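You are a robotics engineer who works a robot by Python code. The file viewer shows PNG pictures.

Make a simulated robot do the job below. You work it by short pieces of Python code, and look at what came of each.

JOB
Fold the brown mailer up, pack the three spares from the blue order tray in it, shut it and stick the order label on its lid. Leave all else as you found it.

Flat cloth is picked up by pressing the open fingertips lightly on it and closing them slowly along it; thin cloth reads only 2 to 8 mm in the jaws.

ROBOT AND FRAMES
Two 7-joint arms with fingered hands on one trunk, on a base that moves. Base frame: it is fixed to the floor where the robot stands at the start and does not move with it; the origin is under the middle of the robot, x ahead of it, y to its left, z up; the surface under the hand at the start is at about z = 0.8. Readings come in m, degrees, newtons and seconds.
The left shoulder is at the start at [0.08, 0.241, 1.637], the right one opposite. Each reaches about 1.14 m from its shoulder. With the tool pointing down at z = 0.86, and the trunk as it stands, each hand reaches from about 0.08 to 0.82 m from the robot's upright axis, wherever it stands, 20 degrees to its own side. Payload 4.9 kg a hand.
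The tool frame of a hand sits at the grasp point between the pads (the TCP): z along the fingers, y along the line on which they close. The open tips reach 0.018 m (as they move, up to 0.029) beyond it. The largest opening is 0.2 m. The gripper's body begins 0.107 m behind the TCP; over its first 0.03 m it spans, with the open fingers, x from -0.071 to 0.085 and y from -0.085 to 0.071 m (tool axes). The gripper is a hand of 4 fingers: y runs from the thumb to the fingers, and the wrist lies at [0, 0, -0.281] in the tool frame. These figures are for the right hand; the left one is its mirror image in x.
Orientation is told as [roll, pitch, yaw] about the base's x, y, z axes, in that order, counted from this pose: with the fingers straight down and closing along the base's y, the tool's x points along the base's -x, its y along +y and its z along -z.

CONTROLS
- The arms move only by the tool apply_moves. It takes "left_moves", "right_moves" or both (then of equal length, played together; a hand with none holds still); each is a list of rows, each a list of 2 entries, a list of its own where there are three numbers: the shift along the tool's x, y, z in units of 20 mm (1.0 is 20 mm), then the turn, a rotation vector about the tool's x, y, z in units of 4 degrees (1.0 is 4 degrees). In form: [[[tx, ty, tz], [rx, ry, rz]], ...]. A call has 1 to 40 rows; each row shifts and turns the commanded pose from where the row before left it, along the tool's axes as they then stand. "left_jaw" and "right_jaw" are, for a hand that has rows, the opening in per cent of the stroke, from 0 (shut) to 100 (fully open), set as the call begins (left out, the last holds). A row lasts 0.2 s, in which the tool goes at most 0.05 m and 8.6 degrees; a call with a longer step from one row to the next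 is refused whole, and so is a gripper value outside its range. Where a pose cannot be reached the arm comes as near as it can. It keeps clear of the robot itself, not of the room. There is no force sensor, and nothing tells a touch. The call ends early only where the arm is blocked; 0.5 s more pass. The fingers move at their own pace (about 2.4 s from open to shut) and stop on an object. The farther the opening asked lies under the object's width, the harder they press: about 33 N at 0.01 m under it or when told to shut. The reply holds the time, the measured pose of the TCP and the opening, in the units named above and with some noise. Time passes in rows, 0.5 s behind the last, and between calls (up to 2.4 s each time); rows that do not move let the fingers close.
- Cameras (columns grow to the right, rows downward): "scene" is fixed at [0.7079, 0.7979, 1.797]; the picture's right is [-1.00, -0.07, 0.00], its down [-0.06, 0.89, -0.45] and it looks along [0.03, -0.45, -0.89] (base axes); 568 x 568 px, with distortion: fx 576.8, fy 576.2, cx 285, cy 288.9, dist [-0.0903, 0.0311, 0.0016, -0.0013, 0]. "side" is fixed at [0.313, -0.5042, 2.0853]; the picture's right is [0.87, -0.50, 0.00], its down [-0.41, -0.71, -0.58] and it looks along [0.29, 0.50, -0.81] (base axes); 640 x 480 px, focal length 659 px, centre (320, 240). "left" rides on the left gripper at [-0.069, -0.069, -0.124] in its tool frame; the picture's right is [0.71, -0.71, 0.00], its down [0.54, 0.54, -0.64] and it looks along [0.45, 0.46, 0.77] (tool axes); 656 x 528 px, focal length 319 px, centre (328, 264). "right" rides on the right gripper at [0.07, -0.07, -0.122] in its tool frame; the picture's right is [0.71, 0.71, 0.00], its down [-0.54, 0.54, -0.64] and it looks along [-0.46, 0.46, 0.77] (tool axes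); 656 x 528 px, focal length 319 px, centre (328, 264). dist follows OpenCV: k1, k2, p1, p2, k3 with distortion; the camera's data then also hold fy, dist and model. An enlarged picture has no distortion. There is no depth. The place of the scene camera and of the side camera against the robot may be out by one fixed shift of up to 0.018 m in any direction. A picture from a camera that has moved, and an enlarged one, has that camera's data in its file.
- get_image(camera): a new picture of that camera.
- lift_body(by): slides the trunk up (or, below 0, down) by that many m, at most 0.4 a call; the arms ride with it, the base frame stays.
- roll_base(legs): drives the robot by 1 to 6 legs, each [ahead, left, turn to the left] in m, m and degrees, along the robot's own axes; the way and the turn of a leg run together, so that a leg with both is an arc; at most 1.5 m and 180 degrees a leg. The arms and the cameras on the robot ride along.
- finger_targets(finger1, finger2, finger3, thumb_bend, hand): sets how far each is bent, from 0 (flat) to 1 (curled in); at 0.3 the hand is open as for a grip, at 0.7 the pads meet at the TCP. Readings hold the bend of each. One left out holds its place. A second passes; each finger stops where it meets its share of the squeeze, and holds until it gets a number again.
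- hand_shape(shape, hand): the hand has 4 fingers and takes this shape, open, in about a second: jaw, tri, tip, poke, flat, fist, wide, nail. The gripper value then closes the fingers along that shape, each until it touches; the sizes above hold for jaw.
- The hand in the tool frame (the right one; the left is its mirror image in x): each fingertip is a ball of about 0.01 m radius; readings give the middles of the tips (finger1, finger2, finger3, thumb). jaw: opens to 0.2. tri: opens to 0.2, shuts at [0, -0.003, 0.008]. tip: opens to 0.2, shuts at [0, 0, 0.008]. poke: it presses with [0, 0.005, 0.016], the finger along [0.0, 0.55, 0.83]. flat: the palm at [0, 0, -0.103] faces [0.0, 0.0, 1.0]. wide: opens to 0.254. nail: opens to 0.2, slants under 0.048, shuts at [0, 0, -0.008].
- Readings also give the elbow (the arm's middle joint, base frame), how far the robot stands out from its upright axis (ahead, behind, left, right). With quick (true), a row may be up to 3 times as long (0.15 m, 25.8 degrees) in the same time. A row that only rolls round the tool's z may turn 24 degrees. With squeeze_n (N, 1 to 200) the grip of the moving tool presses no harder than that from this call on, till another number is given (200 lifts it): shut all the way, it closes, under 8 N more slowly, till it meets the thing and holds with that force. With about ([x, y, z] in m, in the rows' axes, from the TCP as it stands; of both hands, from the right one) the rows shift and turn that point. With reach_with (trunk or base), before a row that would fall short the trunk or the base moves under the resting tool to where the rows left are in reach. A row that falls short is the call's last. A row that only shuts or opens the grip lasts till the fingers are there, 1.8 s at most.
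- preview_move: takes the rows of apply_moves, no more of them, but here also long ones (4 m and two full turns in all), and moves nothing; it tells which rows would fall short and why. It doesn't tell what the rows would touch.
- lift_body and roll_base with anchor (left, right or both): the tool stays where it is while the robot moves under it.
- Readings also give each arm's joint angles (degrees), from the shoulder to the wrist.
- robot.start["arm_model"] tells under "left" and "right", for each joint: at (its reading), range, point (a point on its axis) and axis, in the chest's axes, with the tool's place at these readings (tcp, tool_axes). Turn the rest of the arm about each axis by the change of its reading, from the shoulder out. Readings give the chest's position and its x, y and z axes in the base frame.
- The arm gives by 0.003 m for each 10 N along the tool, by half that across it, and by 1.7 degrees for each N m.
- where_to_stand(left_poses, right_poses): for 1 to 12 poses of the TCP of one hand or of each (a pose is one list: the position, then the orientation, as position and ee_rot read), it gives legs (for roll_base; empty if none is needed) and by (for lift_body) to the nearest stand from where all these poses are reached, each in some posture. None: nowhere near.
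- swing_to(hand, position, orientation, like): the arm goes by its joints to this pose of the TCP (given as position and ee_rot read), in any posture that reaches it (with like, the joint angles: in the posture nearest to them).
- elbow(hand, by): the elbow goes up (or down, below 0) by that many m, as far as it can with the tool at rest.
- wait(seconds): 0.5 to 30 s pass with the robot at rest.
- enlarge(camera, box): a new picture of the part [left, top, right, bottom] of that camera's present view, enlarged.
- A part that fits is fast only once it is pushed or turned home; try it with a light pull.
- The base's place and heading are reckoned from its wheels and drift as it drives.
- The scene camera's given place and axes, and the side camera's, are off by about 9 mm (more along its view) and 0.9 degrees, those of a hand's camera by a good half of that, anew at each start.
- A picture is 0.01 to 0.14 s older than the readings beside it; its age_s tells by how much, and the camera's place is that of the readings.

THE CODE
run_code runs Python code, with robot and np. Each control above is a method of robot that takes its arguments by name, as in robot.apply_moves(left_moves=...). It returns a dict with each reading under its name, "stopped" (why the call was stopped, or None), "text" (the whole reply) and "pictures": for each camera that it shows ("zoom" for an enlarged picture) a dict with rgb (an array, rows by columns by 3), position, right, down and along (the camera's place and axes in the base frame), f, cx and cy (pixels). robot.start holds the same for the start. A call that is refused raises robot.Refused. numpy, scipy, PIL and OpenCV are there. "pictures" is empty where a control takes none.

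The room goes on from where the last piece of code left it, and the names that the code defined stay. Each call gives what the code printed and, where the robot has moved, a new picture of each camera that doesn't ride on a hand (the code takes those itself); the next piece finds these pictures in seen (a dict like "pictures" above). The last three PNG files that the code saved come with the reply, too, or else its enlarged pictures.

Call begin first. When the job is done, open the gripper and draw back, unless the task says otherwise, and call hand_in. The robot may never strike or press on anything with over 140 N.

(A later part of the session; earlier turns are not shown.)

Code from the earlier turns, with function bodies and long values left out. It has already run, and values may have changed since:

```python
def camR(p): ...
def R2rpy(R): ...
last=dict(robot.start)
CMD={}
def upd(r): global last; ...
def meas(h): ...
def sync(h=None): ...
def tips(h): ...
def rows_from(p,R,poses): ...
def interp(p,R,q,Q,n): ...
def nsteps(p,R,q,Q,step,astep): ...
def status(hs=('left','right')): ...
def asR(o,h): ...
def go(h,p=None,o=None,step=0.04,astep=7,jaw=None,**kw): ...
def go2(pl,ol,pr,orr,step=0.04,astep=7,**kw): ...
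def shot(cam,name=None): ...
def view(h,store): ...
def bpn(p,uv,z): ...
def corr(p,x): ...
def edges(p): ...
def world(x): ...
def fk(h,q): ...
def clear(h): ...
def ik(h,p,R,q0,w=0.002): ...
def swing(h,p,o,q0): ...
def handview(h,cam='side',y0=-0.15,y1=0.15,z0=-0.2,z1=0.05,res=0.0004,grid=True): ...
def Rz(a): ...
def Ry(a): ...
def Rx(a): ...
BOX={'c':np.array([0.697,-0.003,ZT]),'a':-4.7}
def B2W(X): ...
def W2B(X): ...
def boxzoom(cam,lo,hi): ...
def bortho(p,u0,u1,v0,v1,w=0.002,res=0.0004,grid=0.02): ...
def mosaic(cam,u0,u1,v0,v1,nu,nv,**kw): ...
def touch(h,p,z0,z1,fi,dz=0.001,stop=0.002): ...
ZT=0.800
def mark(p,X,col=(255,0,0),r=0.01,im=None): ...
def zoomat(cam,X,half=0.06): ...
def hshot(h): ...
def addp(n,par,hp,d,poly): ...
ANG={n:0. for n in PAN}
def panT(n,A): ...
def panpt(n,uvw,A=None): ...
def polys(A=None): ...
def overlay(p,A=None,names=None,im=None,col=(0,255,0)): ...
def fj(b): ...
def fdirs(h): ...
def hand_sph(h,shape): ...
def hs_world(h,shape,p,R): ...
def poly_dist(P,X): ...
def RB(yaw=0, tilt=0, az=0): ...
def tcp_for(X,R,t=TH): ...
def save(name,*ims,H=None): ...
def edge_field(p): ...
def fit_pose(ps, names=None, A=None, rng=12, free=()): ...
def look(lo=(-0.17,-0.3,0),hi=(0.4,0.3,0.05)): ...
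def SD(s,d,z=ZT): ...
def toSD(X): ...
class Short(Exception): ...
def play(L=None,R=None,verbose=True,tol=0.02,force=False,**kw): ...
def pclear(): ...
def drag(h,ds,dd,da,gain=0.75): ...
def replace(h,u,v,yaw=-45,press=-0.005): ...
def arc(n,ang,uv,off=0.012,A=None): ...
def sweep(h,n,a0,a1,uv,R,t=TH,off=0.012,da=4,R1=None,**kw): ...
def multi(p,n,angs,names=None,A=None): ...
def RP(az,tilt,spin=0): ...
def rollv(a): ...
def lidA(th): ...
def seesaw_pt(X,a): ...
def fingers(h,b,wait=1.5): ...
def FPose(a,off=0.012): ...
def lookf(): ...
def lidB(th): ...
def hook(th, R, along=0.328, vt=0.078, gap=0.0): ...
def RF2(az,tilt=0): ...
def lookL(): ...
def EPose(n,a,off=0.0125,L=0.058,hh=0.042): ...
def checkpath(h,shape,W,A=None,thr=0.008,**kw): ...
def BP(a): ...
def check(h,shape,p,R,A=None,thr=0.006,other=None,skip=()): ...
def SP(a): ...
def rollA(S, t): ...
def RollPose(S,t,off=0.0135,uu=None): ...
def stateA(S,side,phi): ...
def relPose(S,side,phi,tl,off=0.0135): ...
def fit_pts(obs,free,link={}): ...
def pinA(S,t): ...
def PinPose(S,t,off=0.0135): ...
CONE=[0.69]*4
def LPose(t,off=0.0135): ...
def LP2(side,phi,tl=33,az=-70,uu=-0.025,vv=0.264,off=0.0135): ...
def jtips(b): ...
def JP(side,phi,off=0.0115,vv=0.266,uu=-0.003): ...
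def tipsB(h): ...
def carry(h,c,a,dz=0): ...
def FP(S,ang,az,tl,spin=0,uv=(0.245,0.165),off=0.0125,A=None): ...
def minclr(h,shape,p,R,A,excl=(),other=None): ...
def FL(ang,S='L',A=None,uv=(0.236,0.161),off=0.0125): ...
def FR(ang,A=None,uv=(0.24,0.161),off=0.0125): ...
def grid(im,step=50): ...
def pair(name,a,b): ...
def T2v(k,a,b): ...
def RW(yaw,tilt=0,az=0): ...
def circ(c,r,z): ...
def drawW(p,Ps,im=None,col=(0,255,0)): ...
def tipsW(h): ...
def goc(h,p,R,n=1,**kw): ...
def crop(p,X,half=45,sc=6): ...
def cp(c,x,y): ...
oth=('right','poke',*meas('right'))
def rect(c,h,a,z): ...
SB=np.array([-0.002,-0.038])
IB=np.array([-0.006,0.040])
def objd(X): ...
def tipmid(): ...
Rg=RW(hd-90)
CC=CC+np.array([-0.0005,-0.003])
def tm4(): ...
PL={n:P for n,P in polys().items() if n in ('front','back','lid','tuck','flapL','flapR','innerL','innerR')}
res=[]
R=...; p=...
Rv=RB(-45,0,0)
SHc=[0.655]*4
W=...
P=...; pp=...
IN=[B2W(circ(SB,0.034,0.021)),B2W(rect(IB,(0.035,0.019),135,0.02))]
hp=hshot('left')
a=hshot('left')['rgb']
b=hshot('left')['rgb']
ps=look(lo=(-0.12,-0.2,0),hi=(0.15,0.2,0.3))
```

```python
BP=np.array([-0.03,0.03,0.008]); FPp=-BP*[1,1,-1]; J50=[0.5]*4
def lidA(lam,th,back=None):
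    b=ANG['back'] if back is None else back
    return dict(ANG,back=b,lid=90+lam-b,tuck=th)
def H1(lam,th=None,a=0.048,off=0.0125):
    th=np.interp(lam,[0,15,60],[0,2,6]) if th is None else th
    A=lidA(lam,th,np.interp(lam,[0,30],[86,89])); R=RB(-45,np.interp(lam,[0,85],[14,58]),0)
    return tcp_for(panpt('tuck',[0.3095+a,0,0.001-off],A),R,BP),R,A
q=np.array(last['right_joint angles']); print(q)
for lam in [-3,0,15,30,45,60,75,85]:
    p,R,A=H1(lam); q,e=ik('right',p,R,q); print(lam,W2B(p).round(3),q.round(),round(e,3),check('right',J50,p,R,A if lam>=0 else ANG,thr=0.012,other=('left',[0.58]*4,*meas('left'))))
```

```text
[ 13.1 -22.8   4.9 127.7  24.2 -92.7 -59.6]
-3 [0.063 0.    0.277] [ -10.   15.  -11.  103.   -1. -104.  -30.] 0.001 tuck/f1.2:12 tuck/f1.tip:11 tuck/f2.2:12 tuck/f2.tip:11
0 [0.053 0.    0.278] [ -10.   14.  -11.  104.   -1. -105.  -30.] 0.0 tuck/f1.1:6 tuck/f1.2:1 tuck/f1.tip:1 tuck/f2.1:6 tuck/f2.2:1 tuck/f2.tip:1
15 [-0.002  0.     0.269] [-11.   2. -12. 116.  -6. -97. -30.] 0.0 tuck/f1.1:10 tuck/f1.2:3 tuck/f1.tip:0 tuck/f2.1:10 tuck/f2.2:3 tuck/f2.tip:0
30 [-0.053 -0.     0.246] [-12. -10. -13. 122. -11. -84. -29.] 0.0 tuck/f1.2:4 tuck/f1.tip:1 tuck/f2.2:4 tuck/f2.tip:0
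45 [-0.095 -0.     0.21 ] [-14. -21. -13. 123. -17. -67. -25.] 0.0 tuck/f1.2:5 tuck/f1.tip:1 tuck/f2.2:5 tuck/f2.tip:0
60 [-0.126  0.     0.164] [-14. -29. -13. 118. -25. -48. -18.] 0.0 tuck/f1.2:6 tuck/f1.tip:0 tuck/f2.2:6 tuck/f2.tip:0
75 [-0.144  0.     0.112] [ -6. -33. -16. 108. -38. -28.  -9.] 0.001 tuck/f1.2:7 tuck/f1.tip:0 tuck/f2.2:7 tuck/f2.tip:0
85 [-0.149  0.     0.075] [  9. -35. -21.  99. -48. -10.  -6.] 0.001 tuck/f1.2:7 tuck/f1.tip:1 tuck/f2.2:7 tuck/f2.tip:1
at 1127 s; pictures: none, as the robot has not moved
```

```python
upd(robot.hand_shape(shape='jaw',hand='right')); play(R=[CMD['right']]*7,right_jaw=50)
p,R,A=H1(-3)
W=[(B2W([-0.08,-0.08,0.30]),RB(-45,22,10)),(B2W([0.0,0.0,0.345]),RB(-45,18,0)),(p+[0,0,0.06],R),(p,R)]
checkpath('right',J50,W,other=('left',[0.58]*4,*meas('left')))
for w in W: go('right',*w,step=0.03,verbose=False)
clear('right')
play(R=[H1(l)[:2] for l in np.arange(0,31,3)])
A=H1(30)[2]
def look2(): return look(lo=(-0.2,-0.13,0),hi=(0.12,0.13,0.27))
ps=look2(); save('a.png',overlay(ps[0],A,['lid','tuck','flapL','flapR','front','floor']),overlay(ps[1],A,['lid','tuck','flapL','flapR','front','floor'])); save('b.png',hshot('right')['rgb'],hshot('left')['rgb'])
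```

```text
right p [ 0.4228 -0.2517  0.9982] rpy [25.1, -0.1, -44.1] err mm [ 2.8 -1.7 -1.8] deg [ 0.  -0.1  0.1] w 0.1002
leg 0 {}
leg 1 {}
leg 2 {}
leg 3 {}
right elbow [ 0.2261 -0.2118  1.1959] wall clr elbow 0.434 wrist 0.459 q [-5.6, 14.6, -16.9, 104.0, 0.1, -104.2, -28.5]
right p [ 0.5398 -0.0642  1.0456] rpy [21.7, -20.5, -42.5] err mm [ 1.4 -0.1 -0.2] deg [-0.2  0.   0.2] w 0.1005
at 1142 s; pictures: scene, side, a.png, b.png
```

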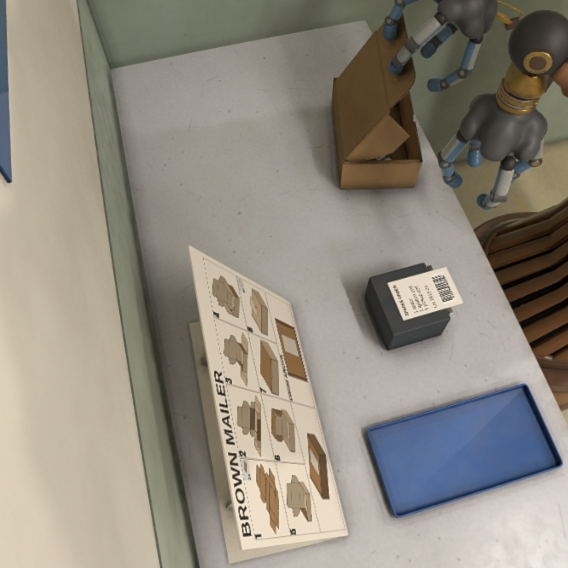

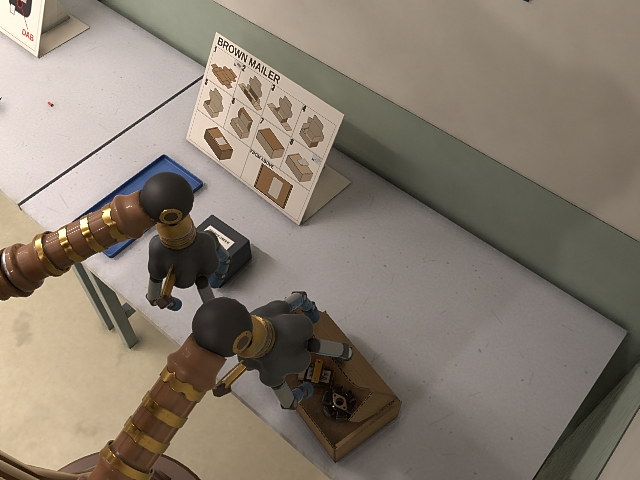

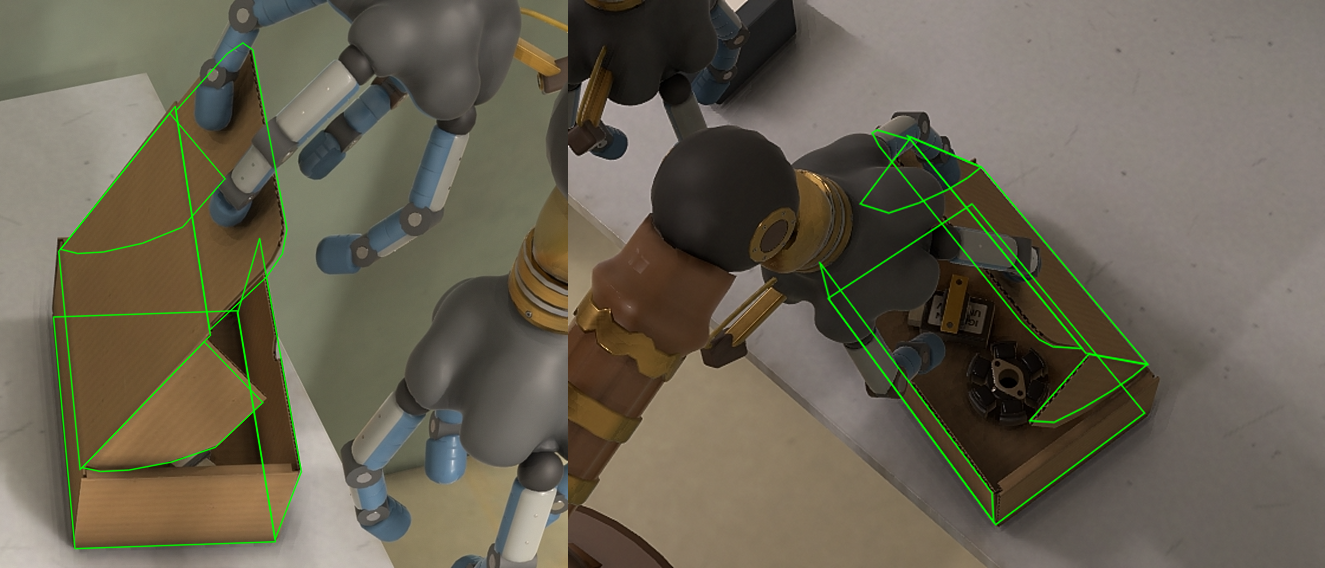

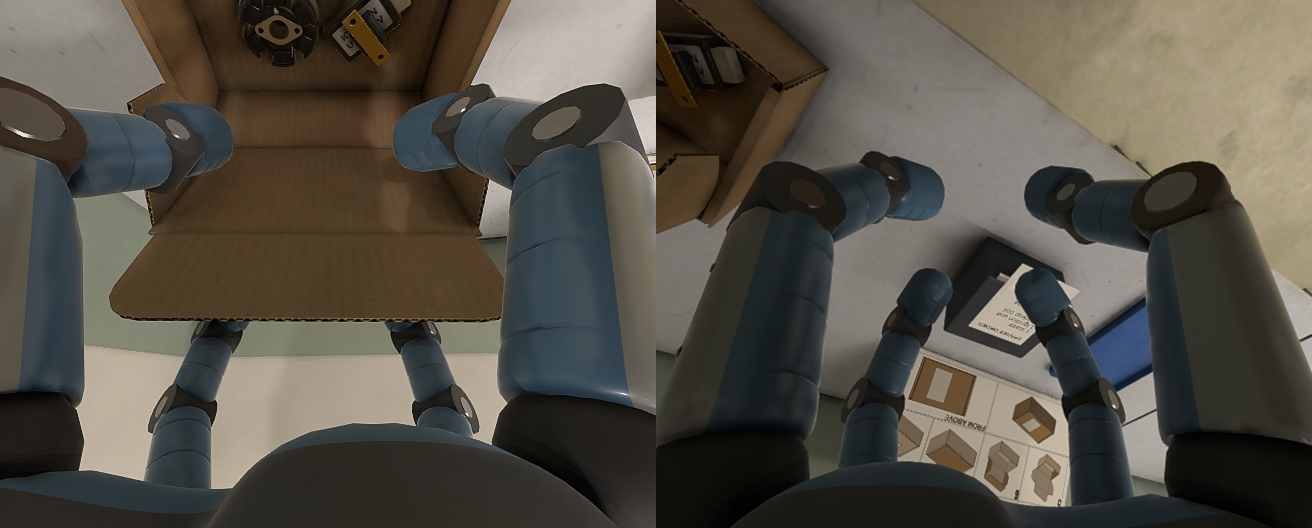

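```python
play(R=[H1(l)[:2] for l in np.arange(32.5,56,2.5)])
A=H1(55)[2]
NM=['lid','tuck','flapL','flapR','front','floor']
ps=look2(); save('a.png',overlay(ps[0],A,NM),overlay(ps[1],A,NM)); save('b.png',hshot('right')['rgb'],ps[0]['rgb'],ps[1]['rgb']); clear('right')
```

```text
right p [ 0.4755 -0.0714  0.9791] rpy [32.8, -28.3, -47.3] err mm [ 0.5 -0.4 -1.2] deg [0.1 0.2 0. ] w 0.1001
right elbow [-0.0967 -0.2511  1.206 ] wall clr elbow 0.503 wrist 0.526 q [-7.0, -28.3, -17.0, 120.7, -20.8, -52.8, -25.7]
at 1145 s; pictures: scene, side, a.png, b.png
```

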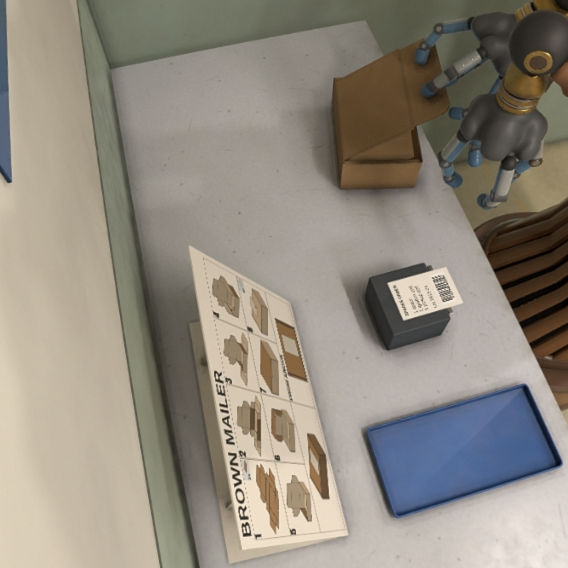

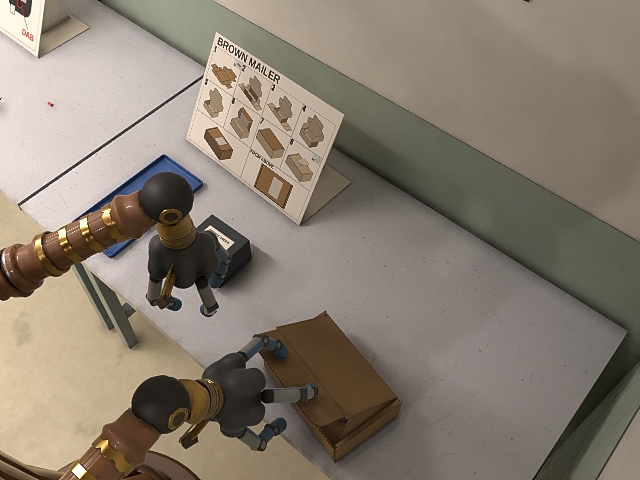

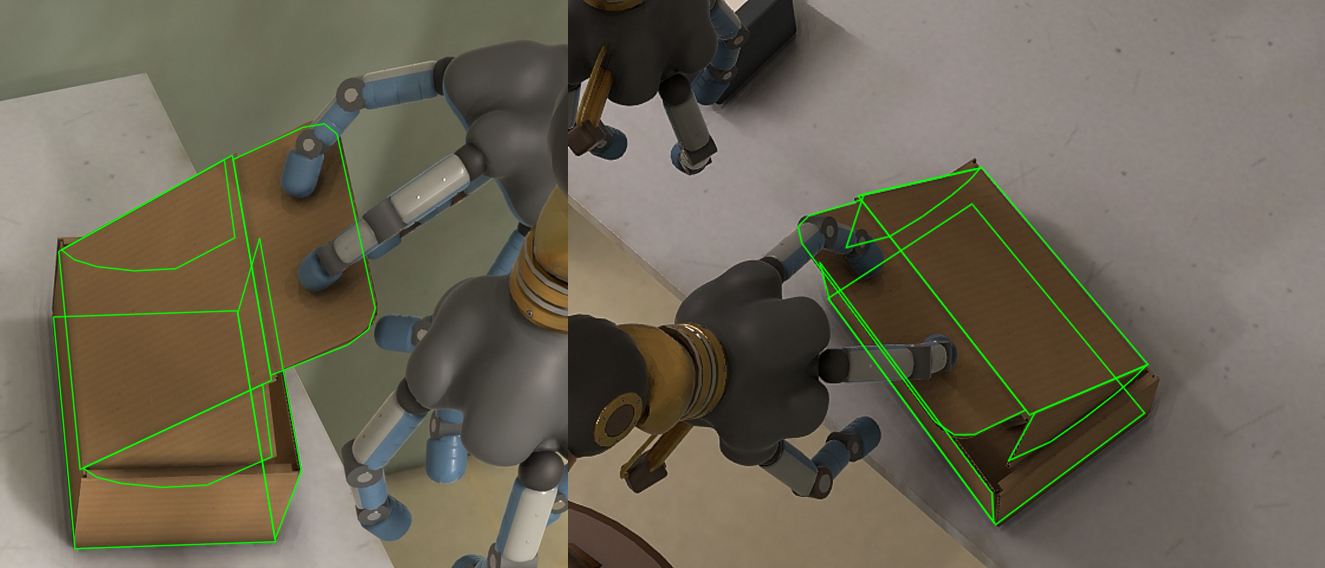

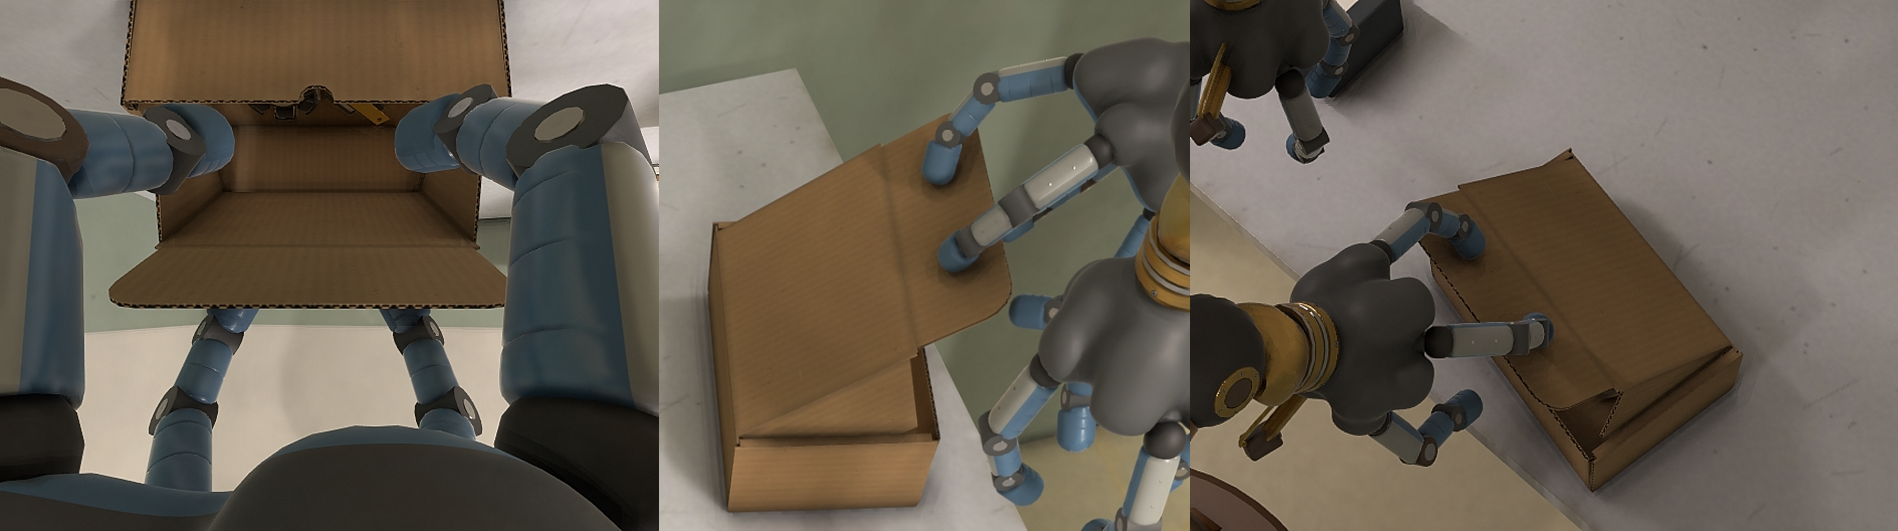

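```python
play(R=[H1(l)[:2] for l in np.arange(58,86,3)]); clear('right')
A=H1(85)[2]
ps=look2(); save('a.png',overlay(ps[0],A,NM),overlay(ps[1],A,NM))
play(R=[H1(l)[:2] for l in np.arange(82,42,-3)])
ps=look2(); save('b.png',multi(ps[0],'lid',[48,55,62],['lid','tuck'],lidA(55,0,87)),multi(ps[1],'lid',[48,55,62],['lid','tuck'],lidA(55,0,87)))
```

```text
right p [ 0.4433 -0.0737  0.8749] rpy [48.7, -37.0, -56.3] err mm [-0.   0.8 -0.2] deg [-0.1 -0.2 -0.3] w 0.1002
right elbow [-0.132  -0.242   1.2202] wall clr elbow 0.524 wrist 0.548 q [-3.4, -33.2, -17.0, 99.0, -63.3, -16.6, 15.5]
right p [ 0.5031 -0.0694  1.0155] rpy [27.7, -24.6, -44.8] err mm [ 1.1 -1.3  0.1] deg [ 0.3 -0.1  0.2] w 0.1001
at 1152 s; pictures: scene, side, a.png, b.png
```

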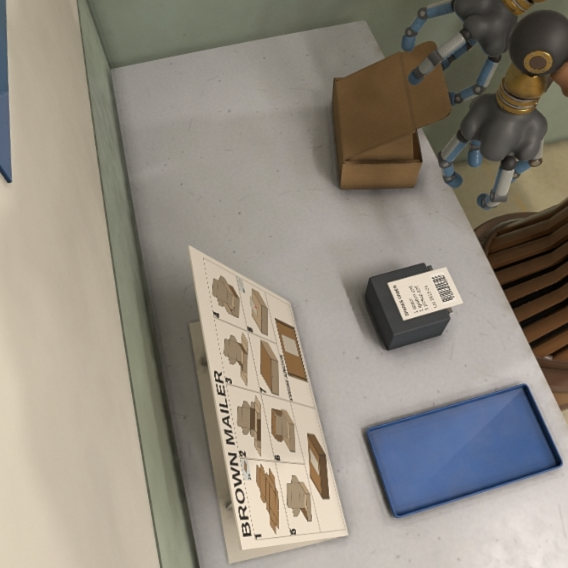

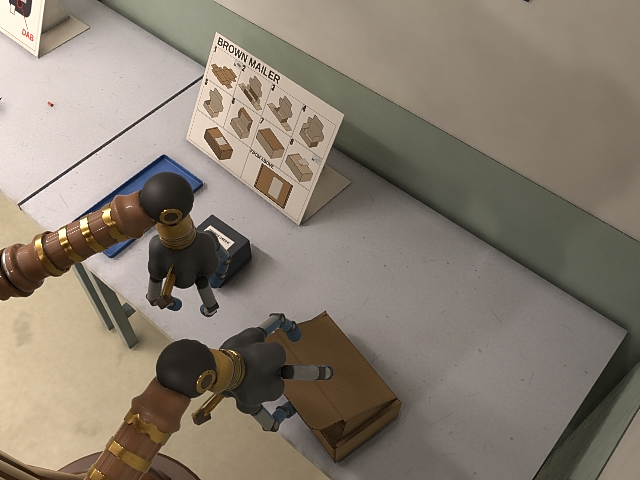

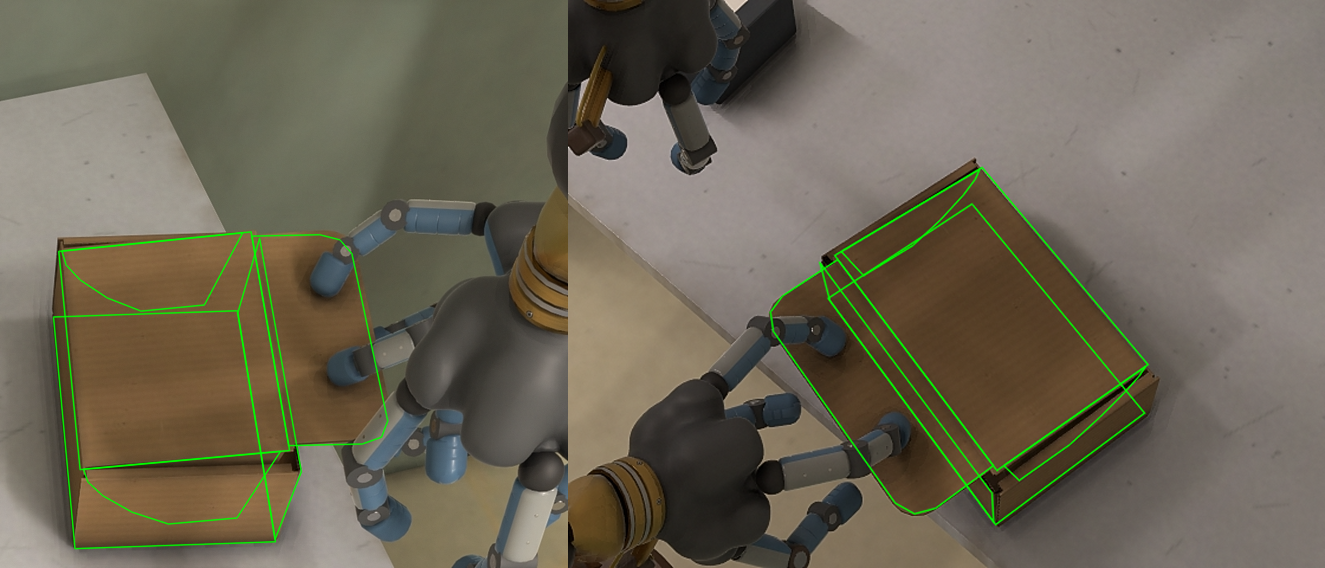

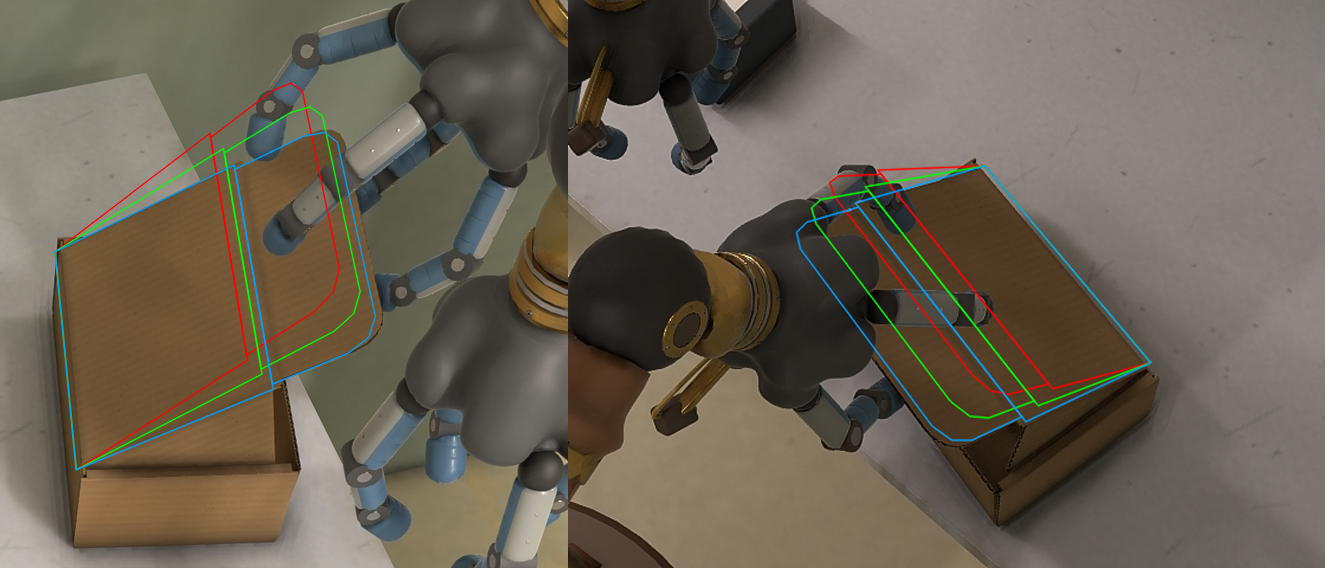

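```python
ANG.update(back=88,lid=61.5,tuck=2)
fit_pose(ps,names=['floor','front','back','lid','tuck','sideL','sideR'],free=('lid','tuck','back'),rng=6)
p,R=CMD['right']
W=[(p-0.035*R[:,2]+Rz(BOX['a'])@[-0.01,0,-0.012],R),(B2W([-0.17,0,0.27]),RB(-45,25,0)),(B2W([-0.08,0,0.27]),RB(-45,10,0))]
checkpath('right',J50,W,other=('left',[0.58]*4,*meas('left')))
def thwall(dl,back=89,front=87):
    E=panpt('front',[-0.1575,0,0.0],dict(ANG,front=front))
    A=lidA(90-dl,0,back); C=panpt('lid',[0.3095,0,0.002],A); d=E-C
    return np.degrees(np.arctan2(-d[2],-d[0]))+dl, np.linalg.norm(d)
for dl in [0,1,2,3,5,8,12,16,20,24,27,29,31]:
    th,b=thwall(dl); tip=panpt('tuck',[0.385,0,0.001],lidA(90-dl,th,89)); print(dl,round(th,1),round(b,3),tip.round(3))
def H2(dl,th,a=0.055,offT=0.0125,offL=0.0125,tmin=4,back=89):
    A=lidA(90-dl,th,back); F=panpt('tuck',[0.3095+a,0,0.001-offT],A)
    bs=np.linspace(0,0.12,241); Bq=panpt('lid',np.c_[0.3095-bs,0*bs,0*bs+0.001-offL],A); i=np.argmin(np.abs(np.linalg.norm(Bq-F,axis=1)-0.0849))
    d=F-Bq[i]; tl=max(np.degrees(np.arctan2(-d[2],-d[0])),tmin); R=RB(-45,tl,0)
    return tcp_for(F,R,FPp),R,A
res=[]
Ah=lidA(58,90,88); ph,Rh,_=H2(30,100)
for az in [-100,-110,-120,-130]:
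  for tl in [35,45,55]:
    for yaw in [0,45]:
      for vv in [0.0,0.02]:
        R=RB(az-90+yaw,tl,az); p=tcp_for([0.11,vv,0.045],R)
        X,r,lab=hs_world('left',CONE,p,R); tipi=[i for i,l in enumerate(lab) if 'tip' in l]
        du=(W2B(X[tipi])[:,0]-r[tipi]).min()-0.0805; p=p-Rz(BOX['a'])@[du,0,0]
        m=minclr('left',CONE,p,R,Ah,excl=('.tip','back/f0.2','back/f1.2','back/f2.2','back/f3.2'),other=('right',J50,ph,Rh))
        q,e=ik('left',p,R,[0,25,15,55,35,-100,-100])
        res.append((m[0],az,tl,yaw,vv,m[1],q.round().tolist(),round(e,2)))
for r in sorted(res,reverse=True)[:10]: print(r)
```

```text
pose [ 0.5914 -0.0584  6.437  58.0916  6.374  89.6892] n 251 med 0.32
leg 0 {'tuck/f0.2': 7, 'tuck/f3.2': 7, 'tuck/f3.tip': 2, 'tuck/f0.tip': 1}
leg 1 {}
leg 2 {}
0 0.8 0.011 [-0.148  0.     0.081]
1 15.7 0.011 [-0.145  0.     0.065]
2 29.0 0.012 [-0.139  0.     0.053]
3 39.8 0.013 [-0.132  0.     0.045]
5 55.2 0.017 [-0.12   0.     0.037]
8 68.6 0.024 [-0.108  0.     0.037]
12 78.6 0.034 [-0.099  0.     0.044]
16 84.9 0.045 [-0.093  0.     0.053]
20 89.5 0.055 [-0.089  0.     0.063]
24 93.3 0.066 [-0.086  0.     0.073]
27 95.9 0.074 [-0.083  0.     0.08 ]
29 97.4 0.079 [-0.081  0.     0.085]
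31 98.9 0.084 [-0.079  0.     0.09 ]
(-4, -130, 55, 0, 0.02, 'back/f0.1', [-7.0, 45.0, 8.0, 11.0, 38.0, -81.0, -133.0], np.float64(7.18))
(-4, -130, 55, 0, 0.0, 'back/f0.1', [-8.0, 45.0, 9.0, 11.0, 39.0, -80.0, -132.0], np.float64(7.44))
(-5, -130, 55, 45, 0.02, 'back/f0.1', [-7.0, 45.0, 10.0, 11.0, 36.0, -81.0, -88.0], np.float64(7.21))
(-5, -130, 55, 45, 0.0, 'back/f0.1', [-9.0, 45.0, 11.0, 11.0, 37.0, -80.0, -87.0], np.float64(7.46))
(-7, -130, 45, 0, 0.02, 'back/f0.1', [-9.0, 46.0, 7.0, 11.0, 33.0, -78.0, -130.0], np.float64(4.61))
(-7, -130, 45, 0, 0.0, 'back/f0.1', [-11.0, 47.0, 8.0, 11.0, 33.0, -77.0, -129.0], np.float64(4.92))
(-8, -130, 45, 45, 0.02, 'back/f0.1', [-9.0, 47.0, 10.0, 11.0, 31.0, -78.0, -86.0], np.float64(4.69))
(-8, -130, 45, 45, 0.0, 'back/f0.1', [-11.0, 47.0, 9.0, 11.0, 32.0, -77.0, -84.0], np.float64(4.99))
(-9, -100, 35, 0, 0.02, 'lid/f0.0', [-14.0, 29.0, 10.0, 43.0, 31.0, -74.0, -98.0], np.float64(0.0))
(-9, -100, 35, 0, 0.0, 'lid/f0.0', [-16.0, 30.0, 10.0, 41.0, 32.0, -72.0, -97.0], np.float64(0.0))
at 1152 s; pictures: none, as the robot has not moved
```

```python
p,R=CMD['right']
W=[(p-0.02*R[:,2]+Rz(BOX['a'])@[-0.025,0,-0.02],R),(B2W([-0.19,0,0.235]),R),(B2W([-0.17,0,0.29]),RB(-45,25,0)),(B2W([-0.07,0,0.26]),RB(-45,12,0))]
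checkpath('right',J50,W,other=('left',[0.58]*4,*meas('left')))
SL=[0.67,0.3,0.67,0.67]; TL2=np.array([0,0.11,0.008])
Rb=RF2(-118,0); pb=tcp_for([0.0785+0.0125,0.02,0.035],Rb,TL2)
print(W2B(pb),ik('left',pb,Rb,[0,25,15,55,0,-90,-100]))
for dl,th in [(30,5),(0,5),(12,78),(30,100),(0,88)]:
    ph,Rh,A=H2(dl,th); print(dl,th,W2B(ph).round(3),check('left',SL,pb,Rb,A,thr=0.012,other=('right',J50,ph,Rh)),'|',check('right',J50,ph,Rh,A,thr=0.008))
for w in W[:2]: go('right',*w,step=0.02,verbose=False)
go('left',B2W([-0.03,0.27,0.2]),RF2(-60,0)); fingers('left',SL,wait=1)
WL=[(B2W([0.15,0.2,0.15]),Rb),(pb+Rz(BOX['a'])@[0.012,0.01,0.0],Rb),(pb,Rb)]
checkpath('left',SL,WL)
```

```text
leg 0 {'tuck/f0.2': 7, 'tuck/f3.2': 8, 'tuck/f3.tip': 5, 'tuck/f0.tip': 4}
leg 1 {}
leg 2 {}
leg 3 {}
[0.1426 0.1171 0.043 ] (array([-17.1305,  31.8901,   5.639 ,  44.7395,  -2.9848, -76.6197, -98.5215]), np.float64(0.0004112550842201176))
30 5 [-0.055 -0.     0.203] back/f1.1:3 back/f1.2:1 back/f1.tip:1 lid/f1.1:4 lid/f1.2:12 | tuck/f0.2:5 tuck/f0.tip:0 tuck/f3.2:5 tuck/f3.tip:0
0 5 [-0.086 -0.     0.101] back/f1.1:3 back/f1.2:1 back/f1.tip:1 lid/f1.1:4 lid/f1.2:12 | lid/f1.tip:2 lid/f2.tip:2 tuck/f0.tip:0 tuck/f3.tip:0
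12 78 [-0.073  0.     0.1  ] back/f1.1:3 back/f1.2:1 back/f1.tip:1 lid/f1.1:4 lid/f1.2:12 | lid/f1.2:8 lid/f1.tip:0 lid/f2.2:8 lid/f2.tip:0 tuck/f0.tip:1 tuck/f3.tip:1
30 100 [-0.047 -0.     0.135] back/f1.1:3 back/f1.2:1 back/f1.tip:1 lid/f1.1:4 lid/f1.2:12 | lid/f1.2:7 lid/f1.tip:0 lid/f2.2:7 lid/f2.tip:0 tuck/f0.2:8 tuck/f0.tip:1 tuck/f3.2:8 tuck/f3.tip:1
0 88 [-0.067  0.     0.066] back/f1.1:3 back/f1.2:1 back/f1.tip:1 lid/f1.1:4 lid/f1.2:12 | front/f0.2:3 front/f0.tip:-4 front/f3.2:3 front/f3.tip:-4 lid/f1.2:8 lid/f1.tip:1 lid/f2.2:8 lid/f2.tip:1 tuck/f0.tip:0 tuck/f3.tip:0
left p [0.5315 0.2083 0.9999] rpy [0.1, -0.5, -143.5] err mm [ 0.1  1.8 -0.1] deg [-0.4  0.3  0.1] w 0.0591
[[-0.0178, 0.0004, 0.0083], [0.0001, 0.1009, 0.0083], [0.0174, -0.0001, 0.0082], [-0.0004, -0.0172, 0.0082]]
leg 0 {}
leg 1 {}
leg 2 {'back/f1.2': 1, 'back/f1.1': 4, 'lid/f1.1': 5, 'back/f1.tip': 1}
at 1158 s; pictures: scene, side
```

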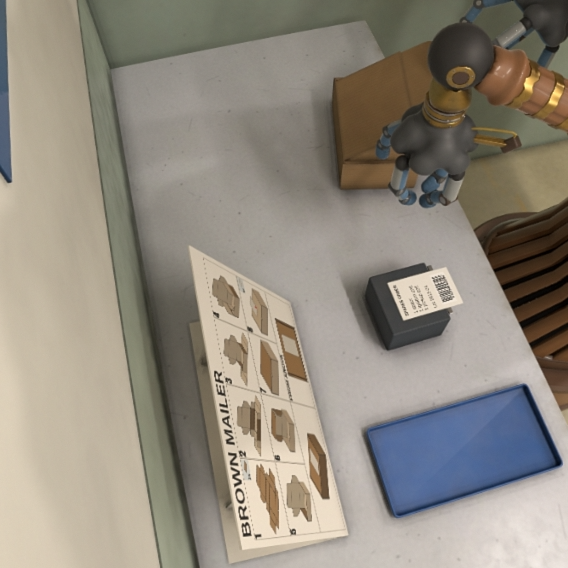

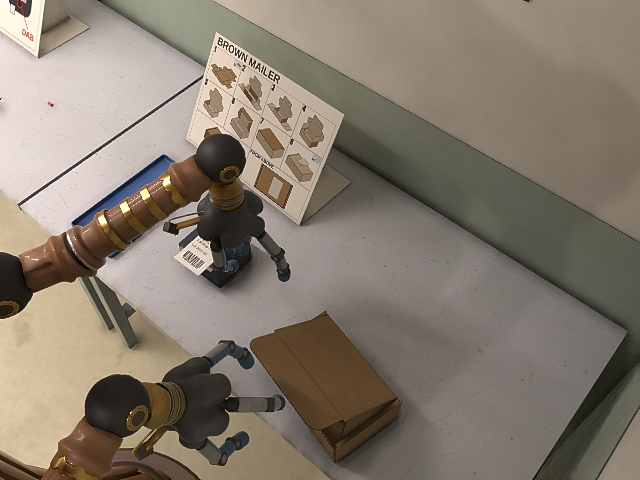

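```python
go('left',*WL[0],verbose=False); goc('left',*WL[1],step=0.025); d=CMD['left'][0]-meas('left')[0]
go('left',pb+np.clip(d,-.004,.004),Rb,step=0.005); print(tipsB('left')[1]); clear('left')
for w in W[2:]: go('right',*w,verbose=False)
go('right',*H2(37,6)[:2],step=0.02)
play(R=[H2(d,6)[:2] for d in [34,31,28,25,22,19,16,13,10,8,6,4,2.5]]); clear('right')
A=H2(2.5,6)[2]
ps=look(lo=(-0.2,-0.13,0),hi=(0.12,0.13,0.17)); save('a.png',overlay(ps[0],A,NM),overlay(ps[1],A,NM),overlay(hshot('right'),A,['tuck','front']))
```

```text
left off mm [-0.7 -0.4 -1.5] cmd-p [-0.1  1.9 -1.1]
left p [0.72   0.0732 0.8433] rpy [0.2, 0.0, 158.7] err mm [-0.7 -3.1 -0.1] deg [-0.2  0.1  0.3] w 0.01
[0.0911 0.0189 0.036 ]
left elbow [0.3312 0.1556 1.2545] wall clr elbow 0.746 wrist 0.540 q [-20.4, 30.9, 12.1, 47.3, -6.1, -77.6, -100.2]
right p [ 0.5533 -0.0611  1.0235] rpy [2.9, -2.5, -38.9] err mm [2.2 1.9 0.7] deg [ 0.3  0.2 -0.3] w 0.1001
right p [ 0.5086 -0.0678  0.908 ] rpy [2.9, -2.5, -38.9] err mm [ 2.5  0.2 -0.6] deg [ 0.3  0.2 -0.3] w 0.1008
right elbow [ 0.1036 -0.2307  1.1668] wall clr elbow 0.457 wrist 0.479 q [-16.2, -2.2, -6.3, 101.1, -1.1, -94.8, -28.9]
at 1171 s; pictures: scene, side, a.png
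```

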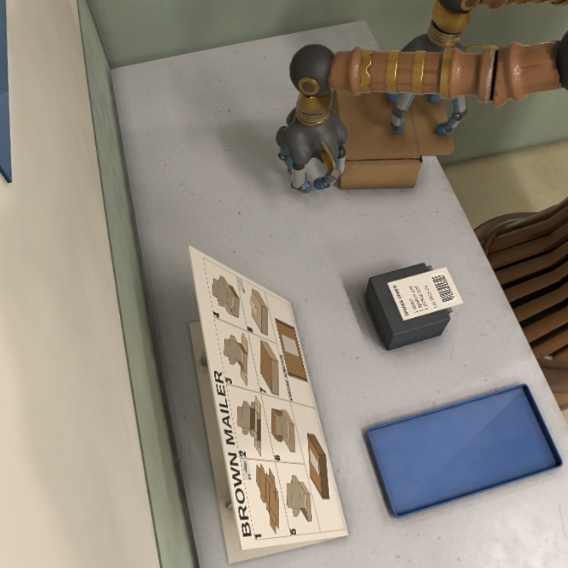

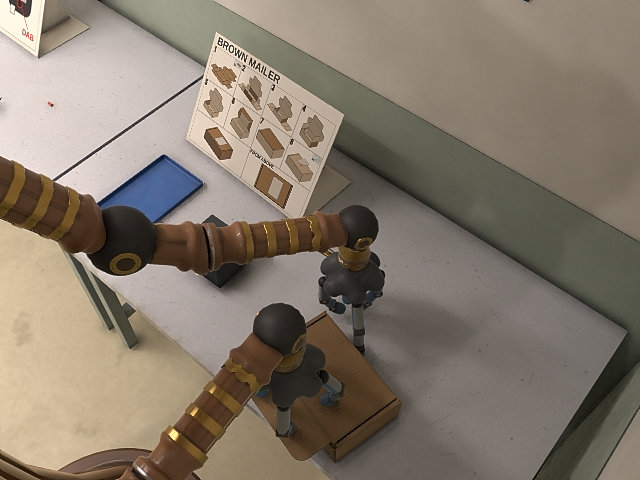

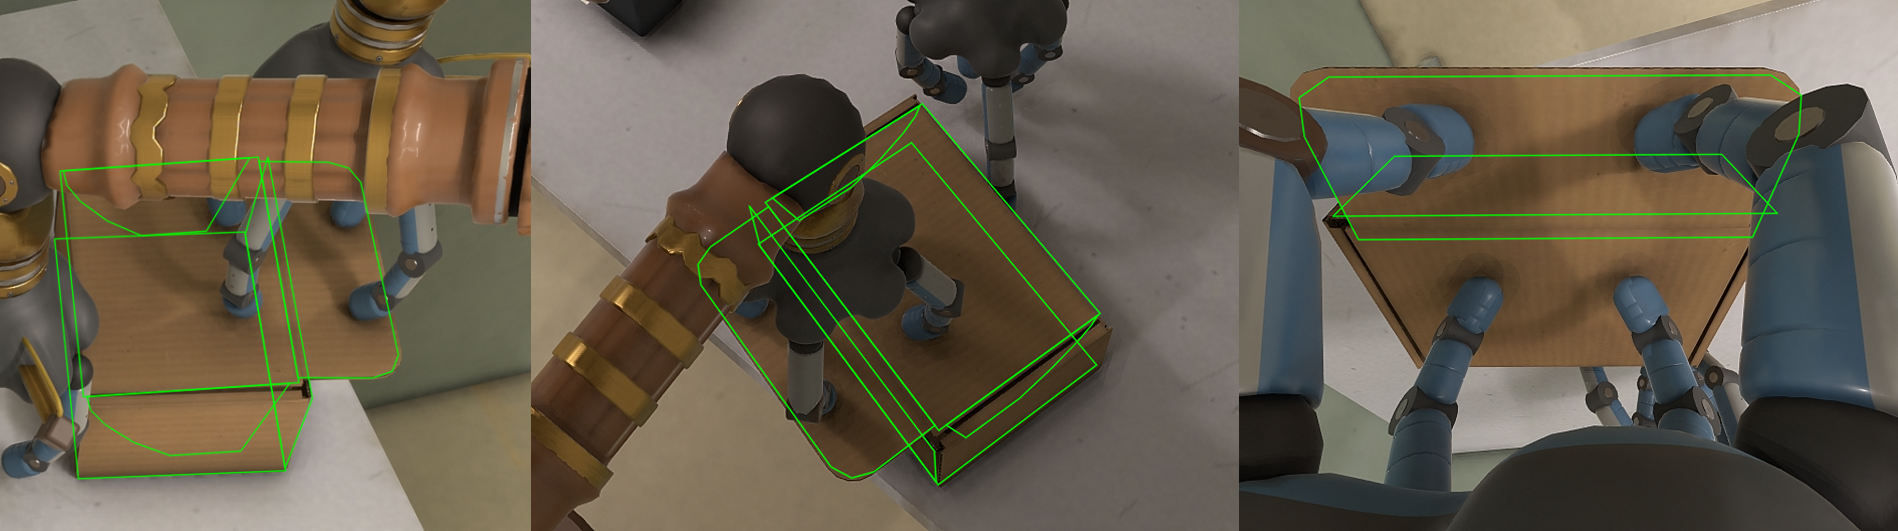

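```python
K=[(2.5,11),(2.5,16),(2.7,22),(3,28),(3.3,34),(3.8,40),(4.5,46),(5.3,52),(6.3,57),(7.5,62),(9,67),(10.5,72),(12,76),(13.5,79),(15,81.5)]
play(R=[H2(d,t,offL=0.0135)[:2] for d,t in K]); clear('right')
A=H2(15,81.5)[2]
def see(A,nm='a.png'):
    global ps,hp
    ps=look(lo=(-0.15,-0.13,0),hi=(0.11,0.13,0.17)); hp=hshot('right')
    save(nm,overlay(ps[0],A,['lid','tuck','front','floor']),overlay(ps[1],A,['lid','tuck','front','floor']),overlay(hp,A,['tuck','front']))
    save('raw.png',ps[0]['rgb'],ps[1]['rgb'],hp['rgb'])
see(A); print(tipsB('left')[1],tipsB('right'))
```

```text
right p [ 0.5204 -0.0678  0.9088] rpy [26.8, -24.2, -44.2] err mm [-0.8 -1.5  1.8] deg [-0.   0.5  0.2] w 0.099
right elbow [-0.0192 -0.2675  1.182 ] wall clr elbow 0.462 wrist 0.508 q [-18.1, -18.1, -8.1, 108.2, -15.8, -56.9, -21.8]
[0.0933 0.0193 0.0351] [[-0.1002  0.0413  0.0794]
 [-0.0333  0.0406  0.1269]
 [-0.0334 -0.0434  0.1265]
 [-0.1015 -0.0437  0.0777]]
at 1175 s; pictures: scene, side, a.png, raw.png
```

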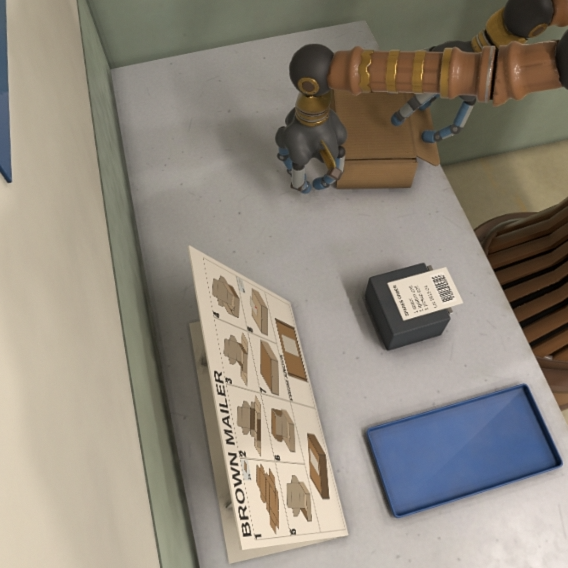

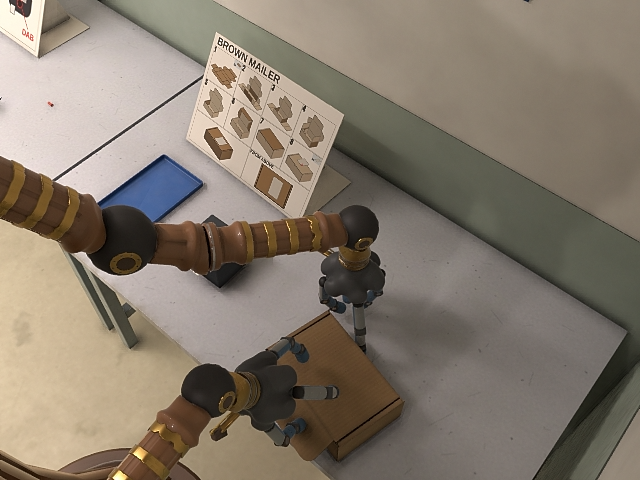

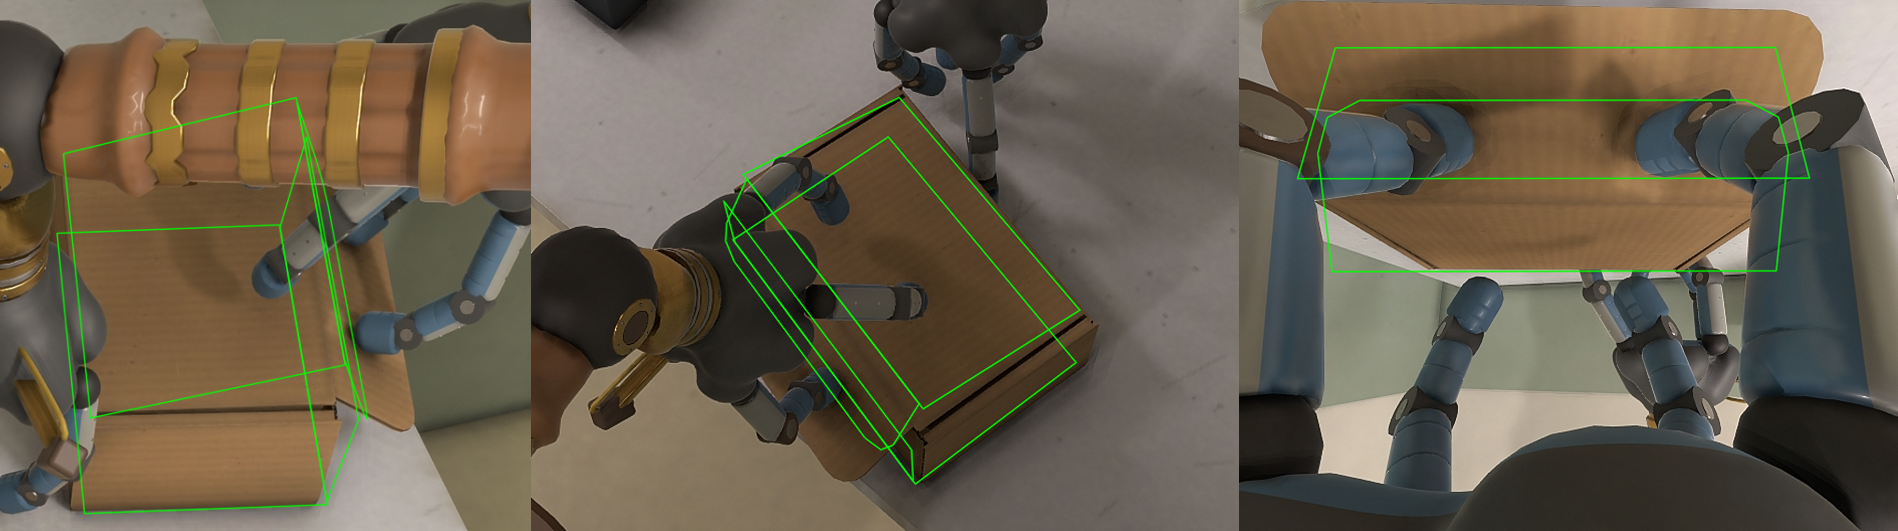

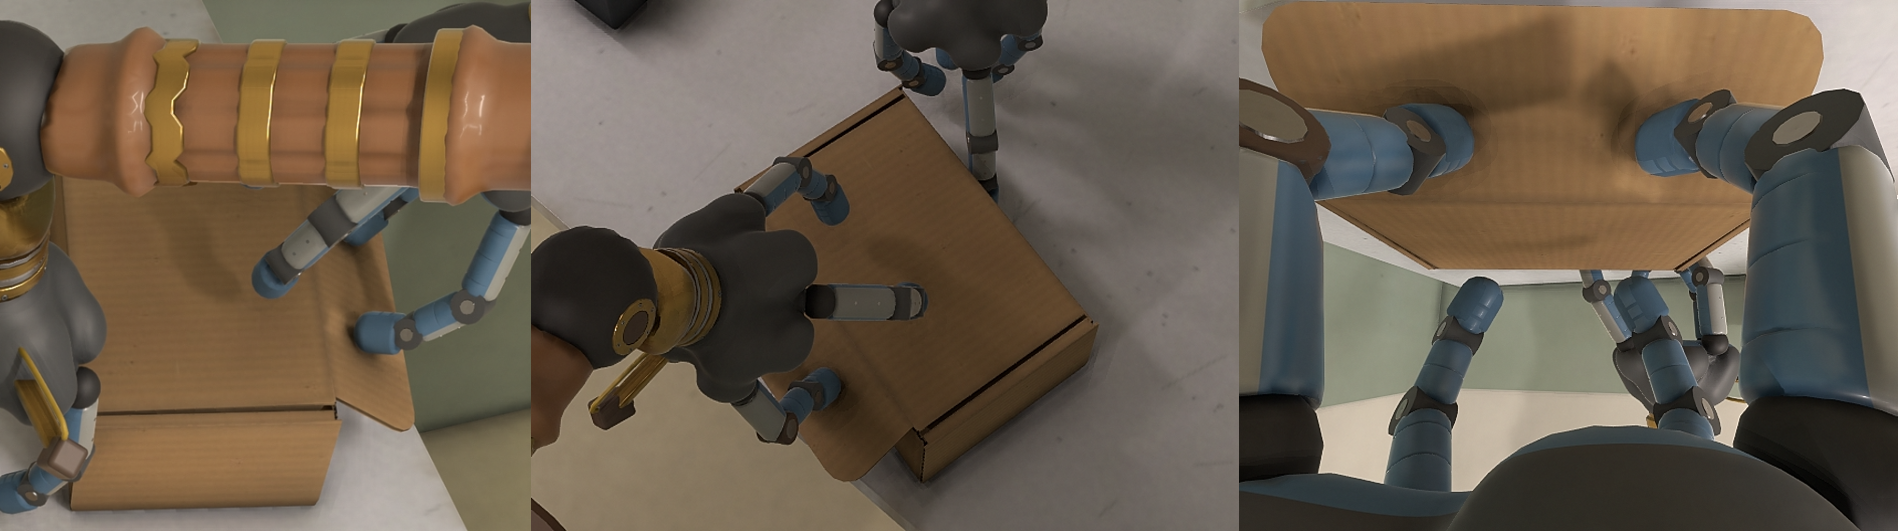

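```python
ANG.update(back=89.5,front=90,lid=89,tuck=38,flapL=89,flapR=91)
BOX['c']=BOX['c']+Rz(BOX['a'])@[0.006,0,0]
fit_pose(ps,names=['floor','tuck','sideL','sideR','back'],free=('lid','tuck'),rng=8)
z=zoomat('scene',B2W([-0.07,0.11,0.06]),0.07); z2=zoomat('side',B2W([-0.07,-0.11,0.06]),0.07)
save('a.png',z['rgb'],overlay(z,names=['lid','tuck','front','sideL']),overlay(z2,names=['lid','tuck','front','sideR']))
```

```text
pose [ 0.5968 -0.0588  5.4671 88.5752 37.3751] n 133 med 0.1
at 1175 s; pictures: a.png
```

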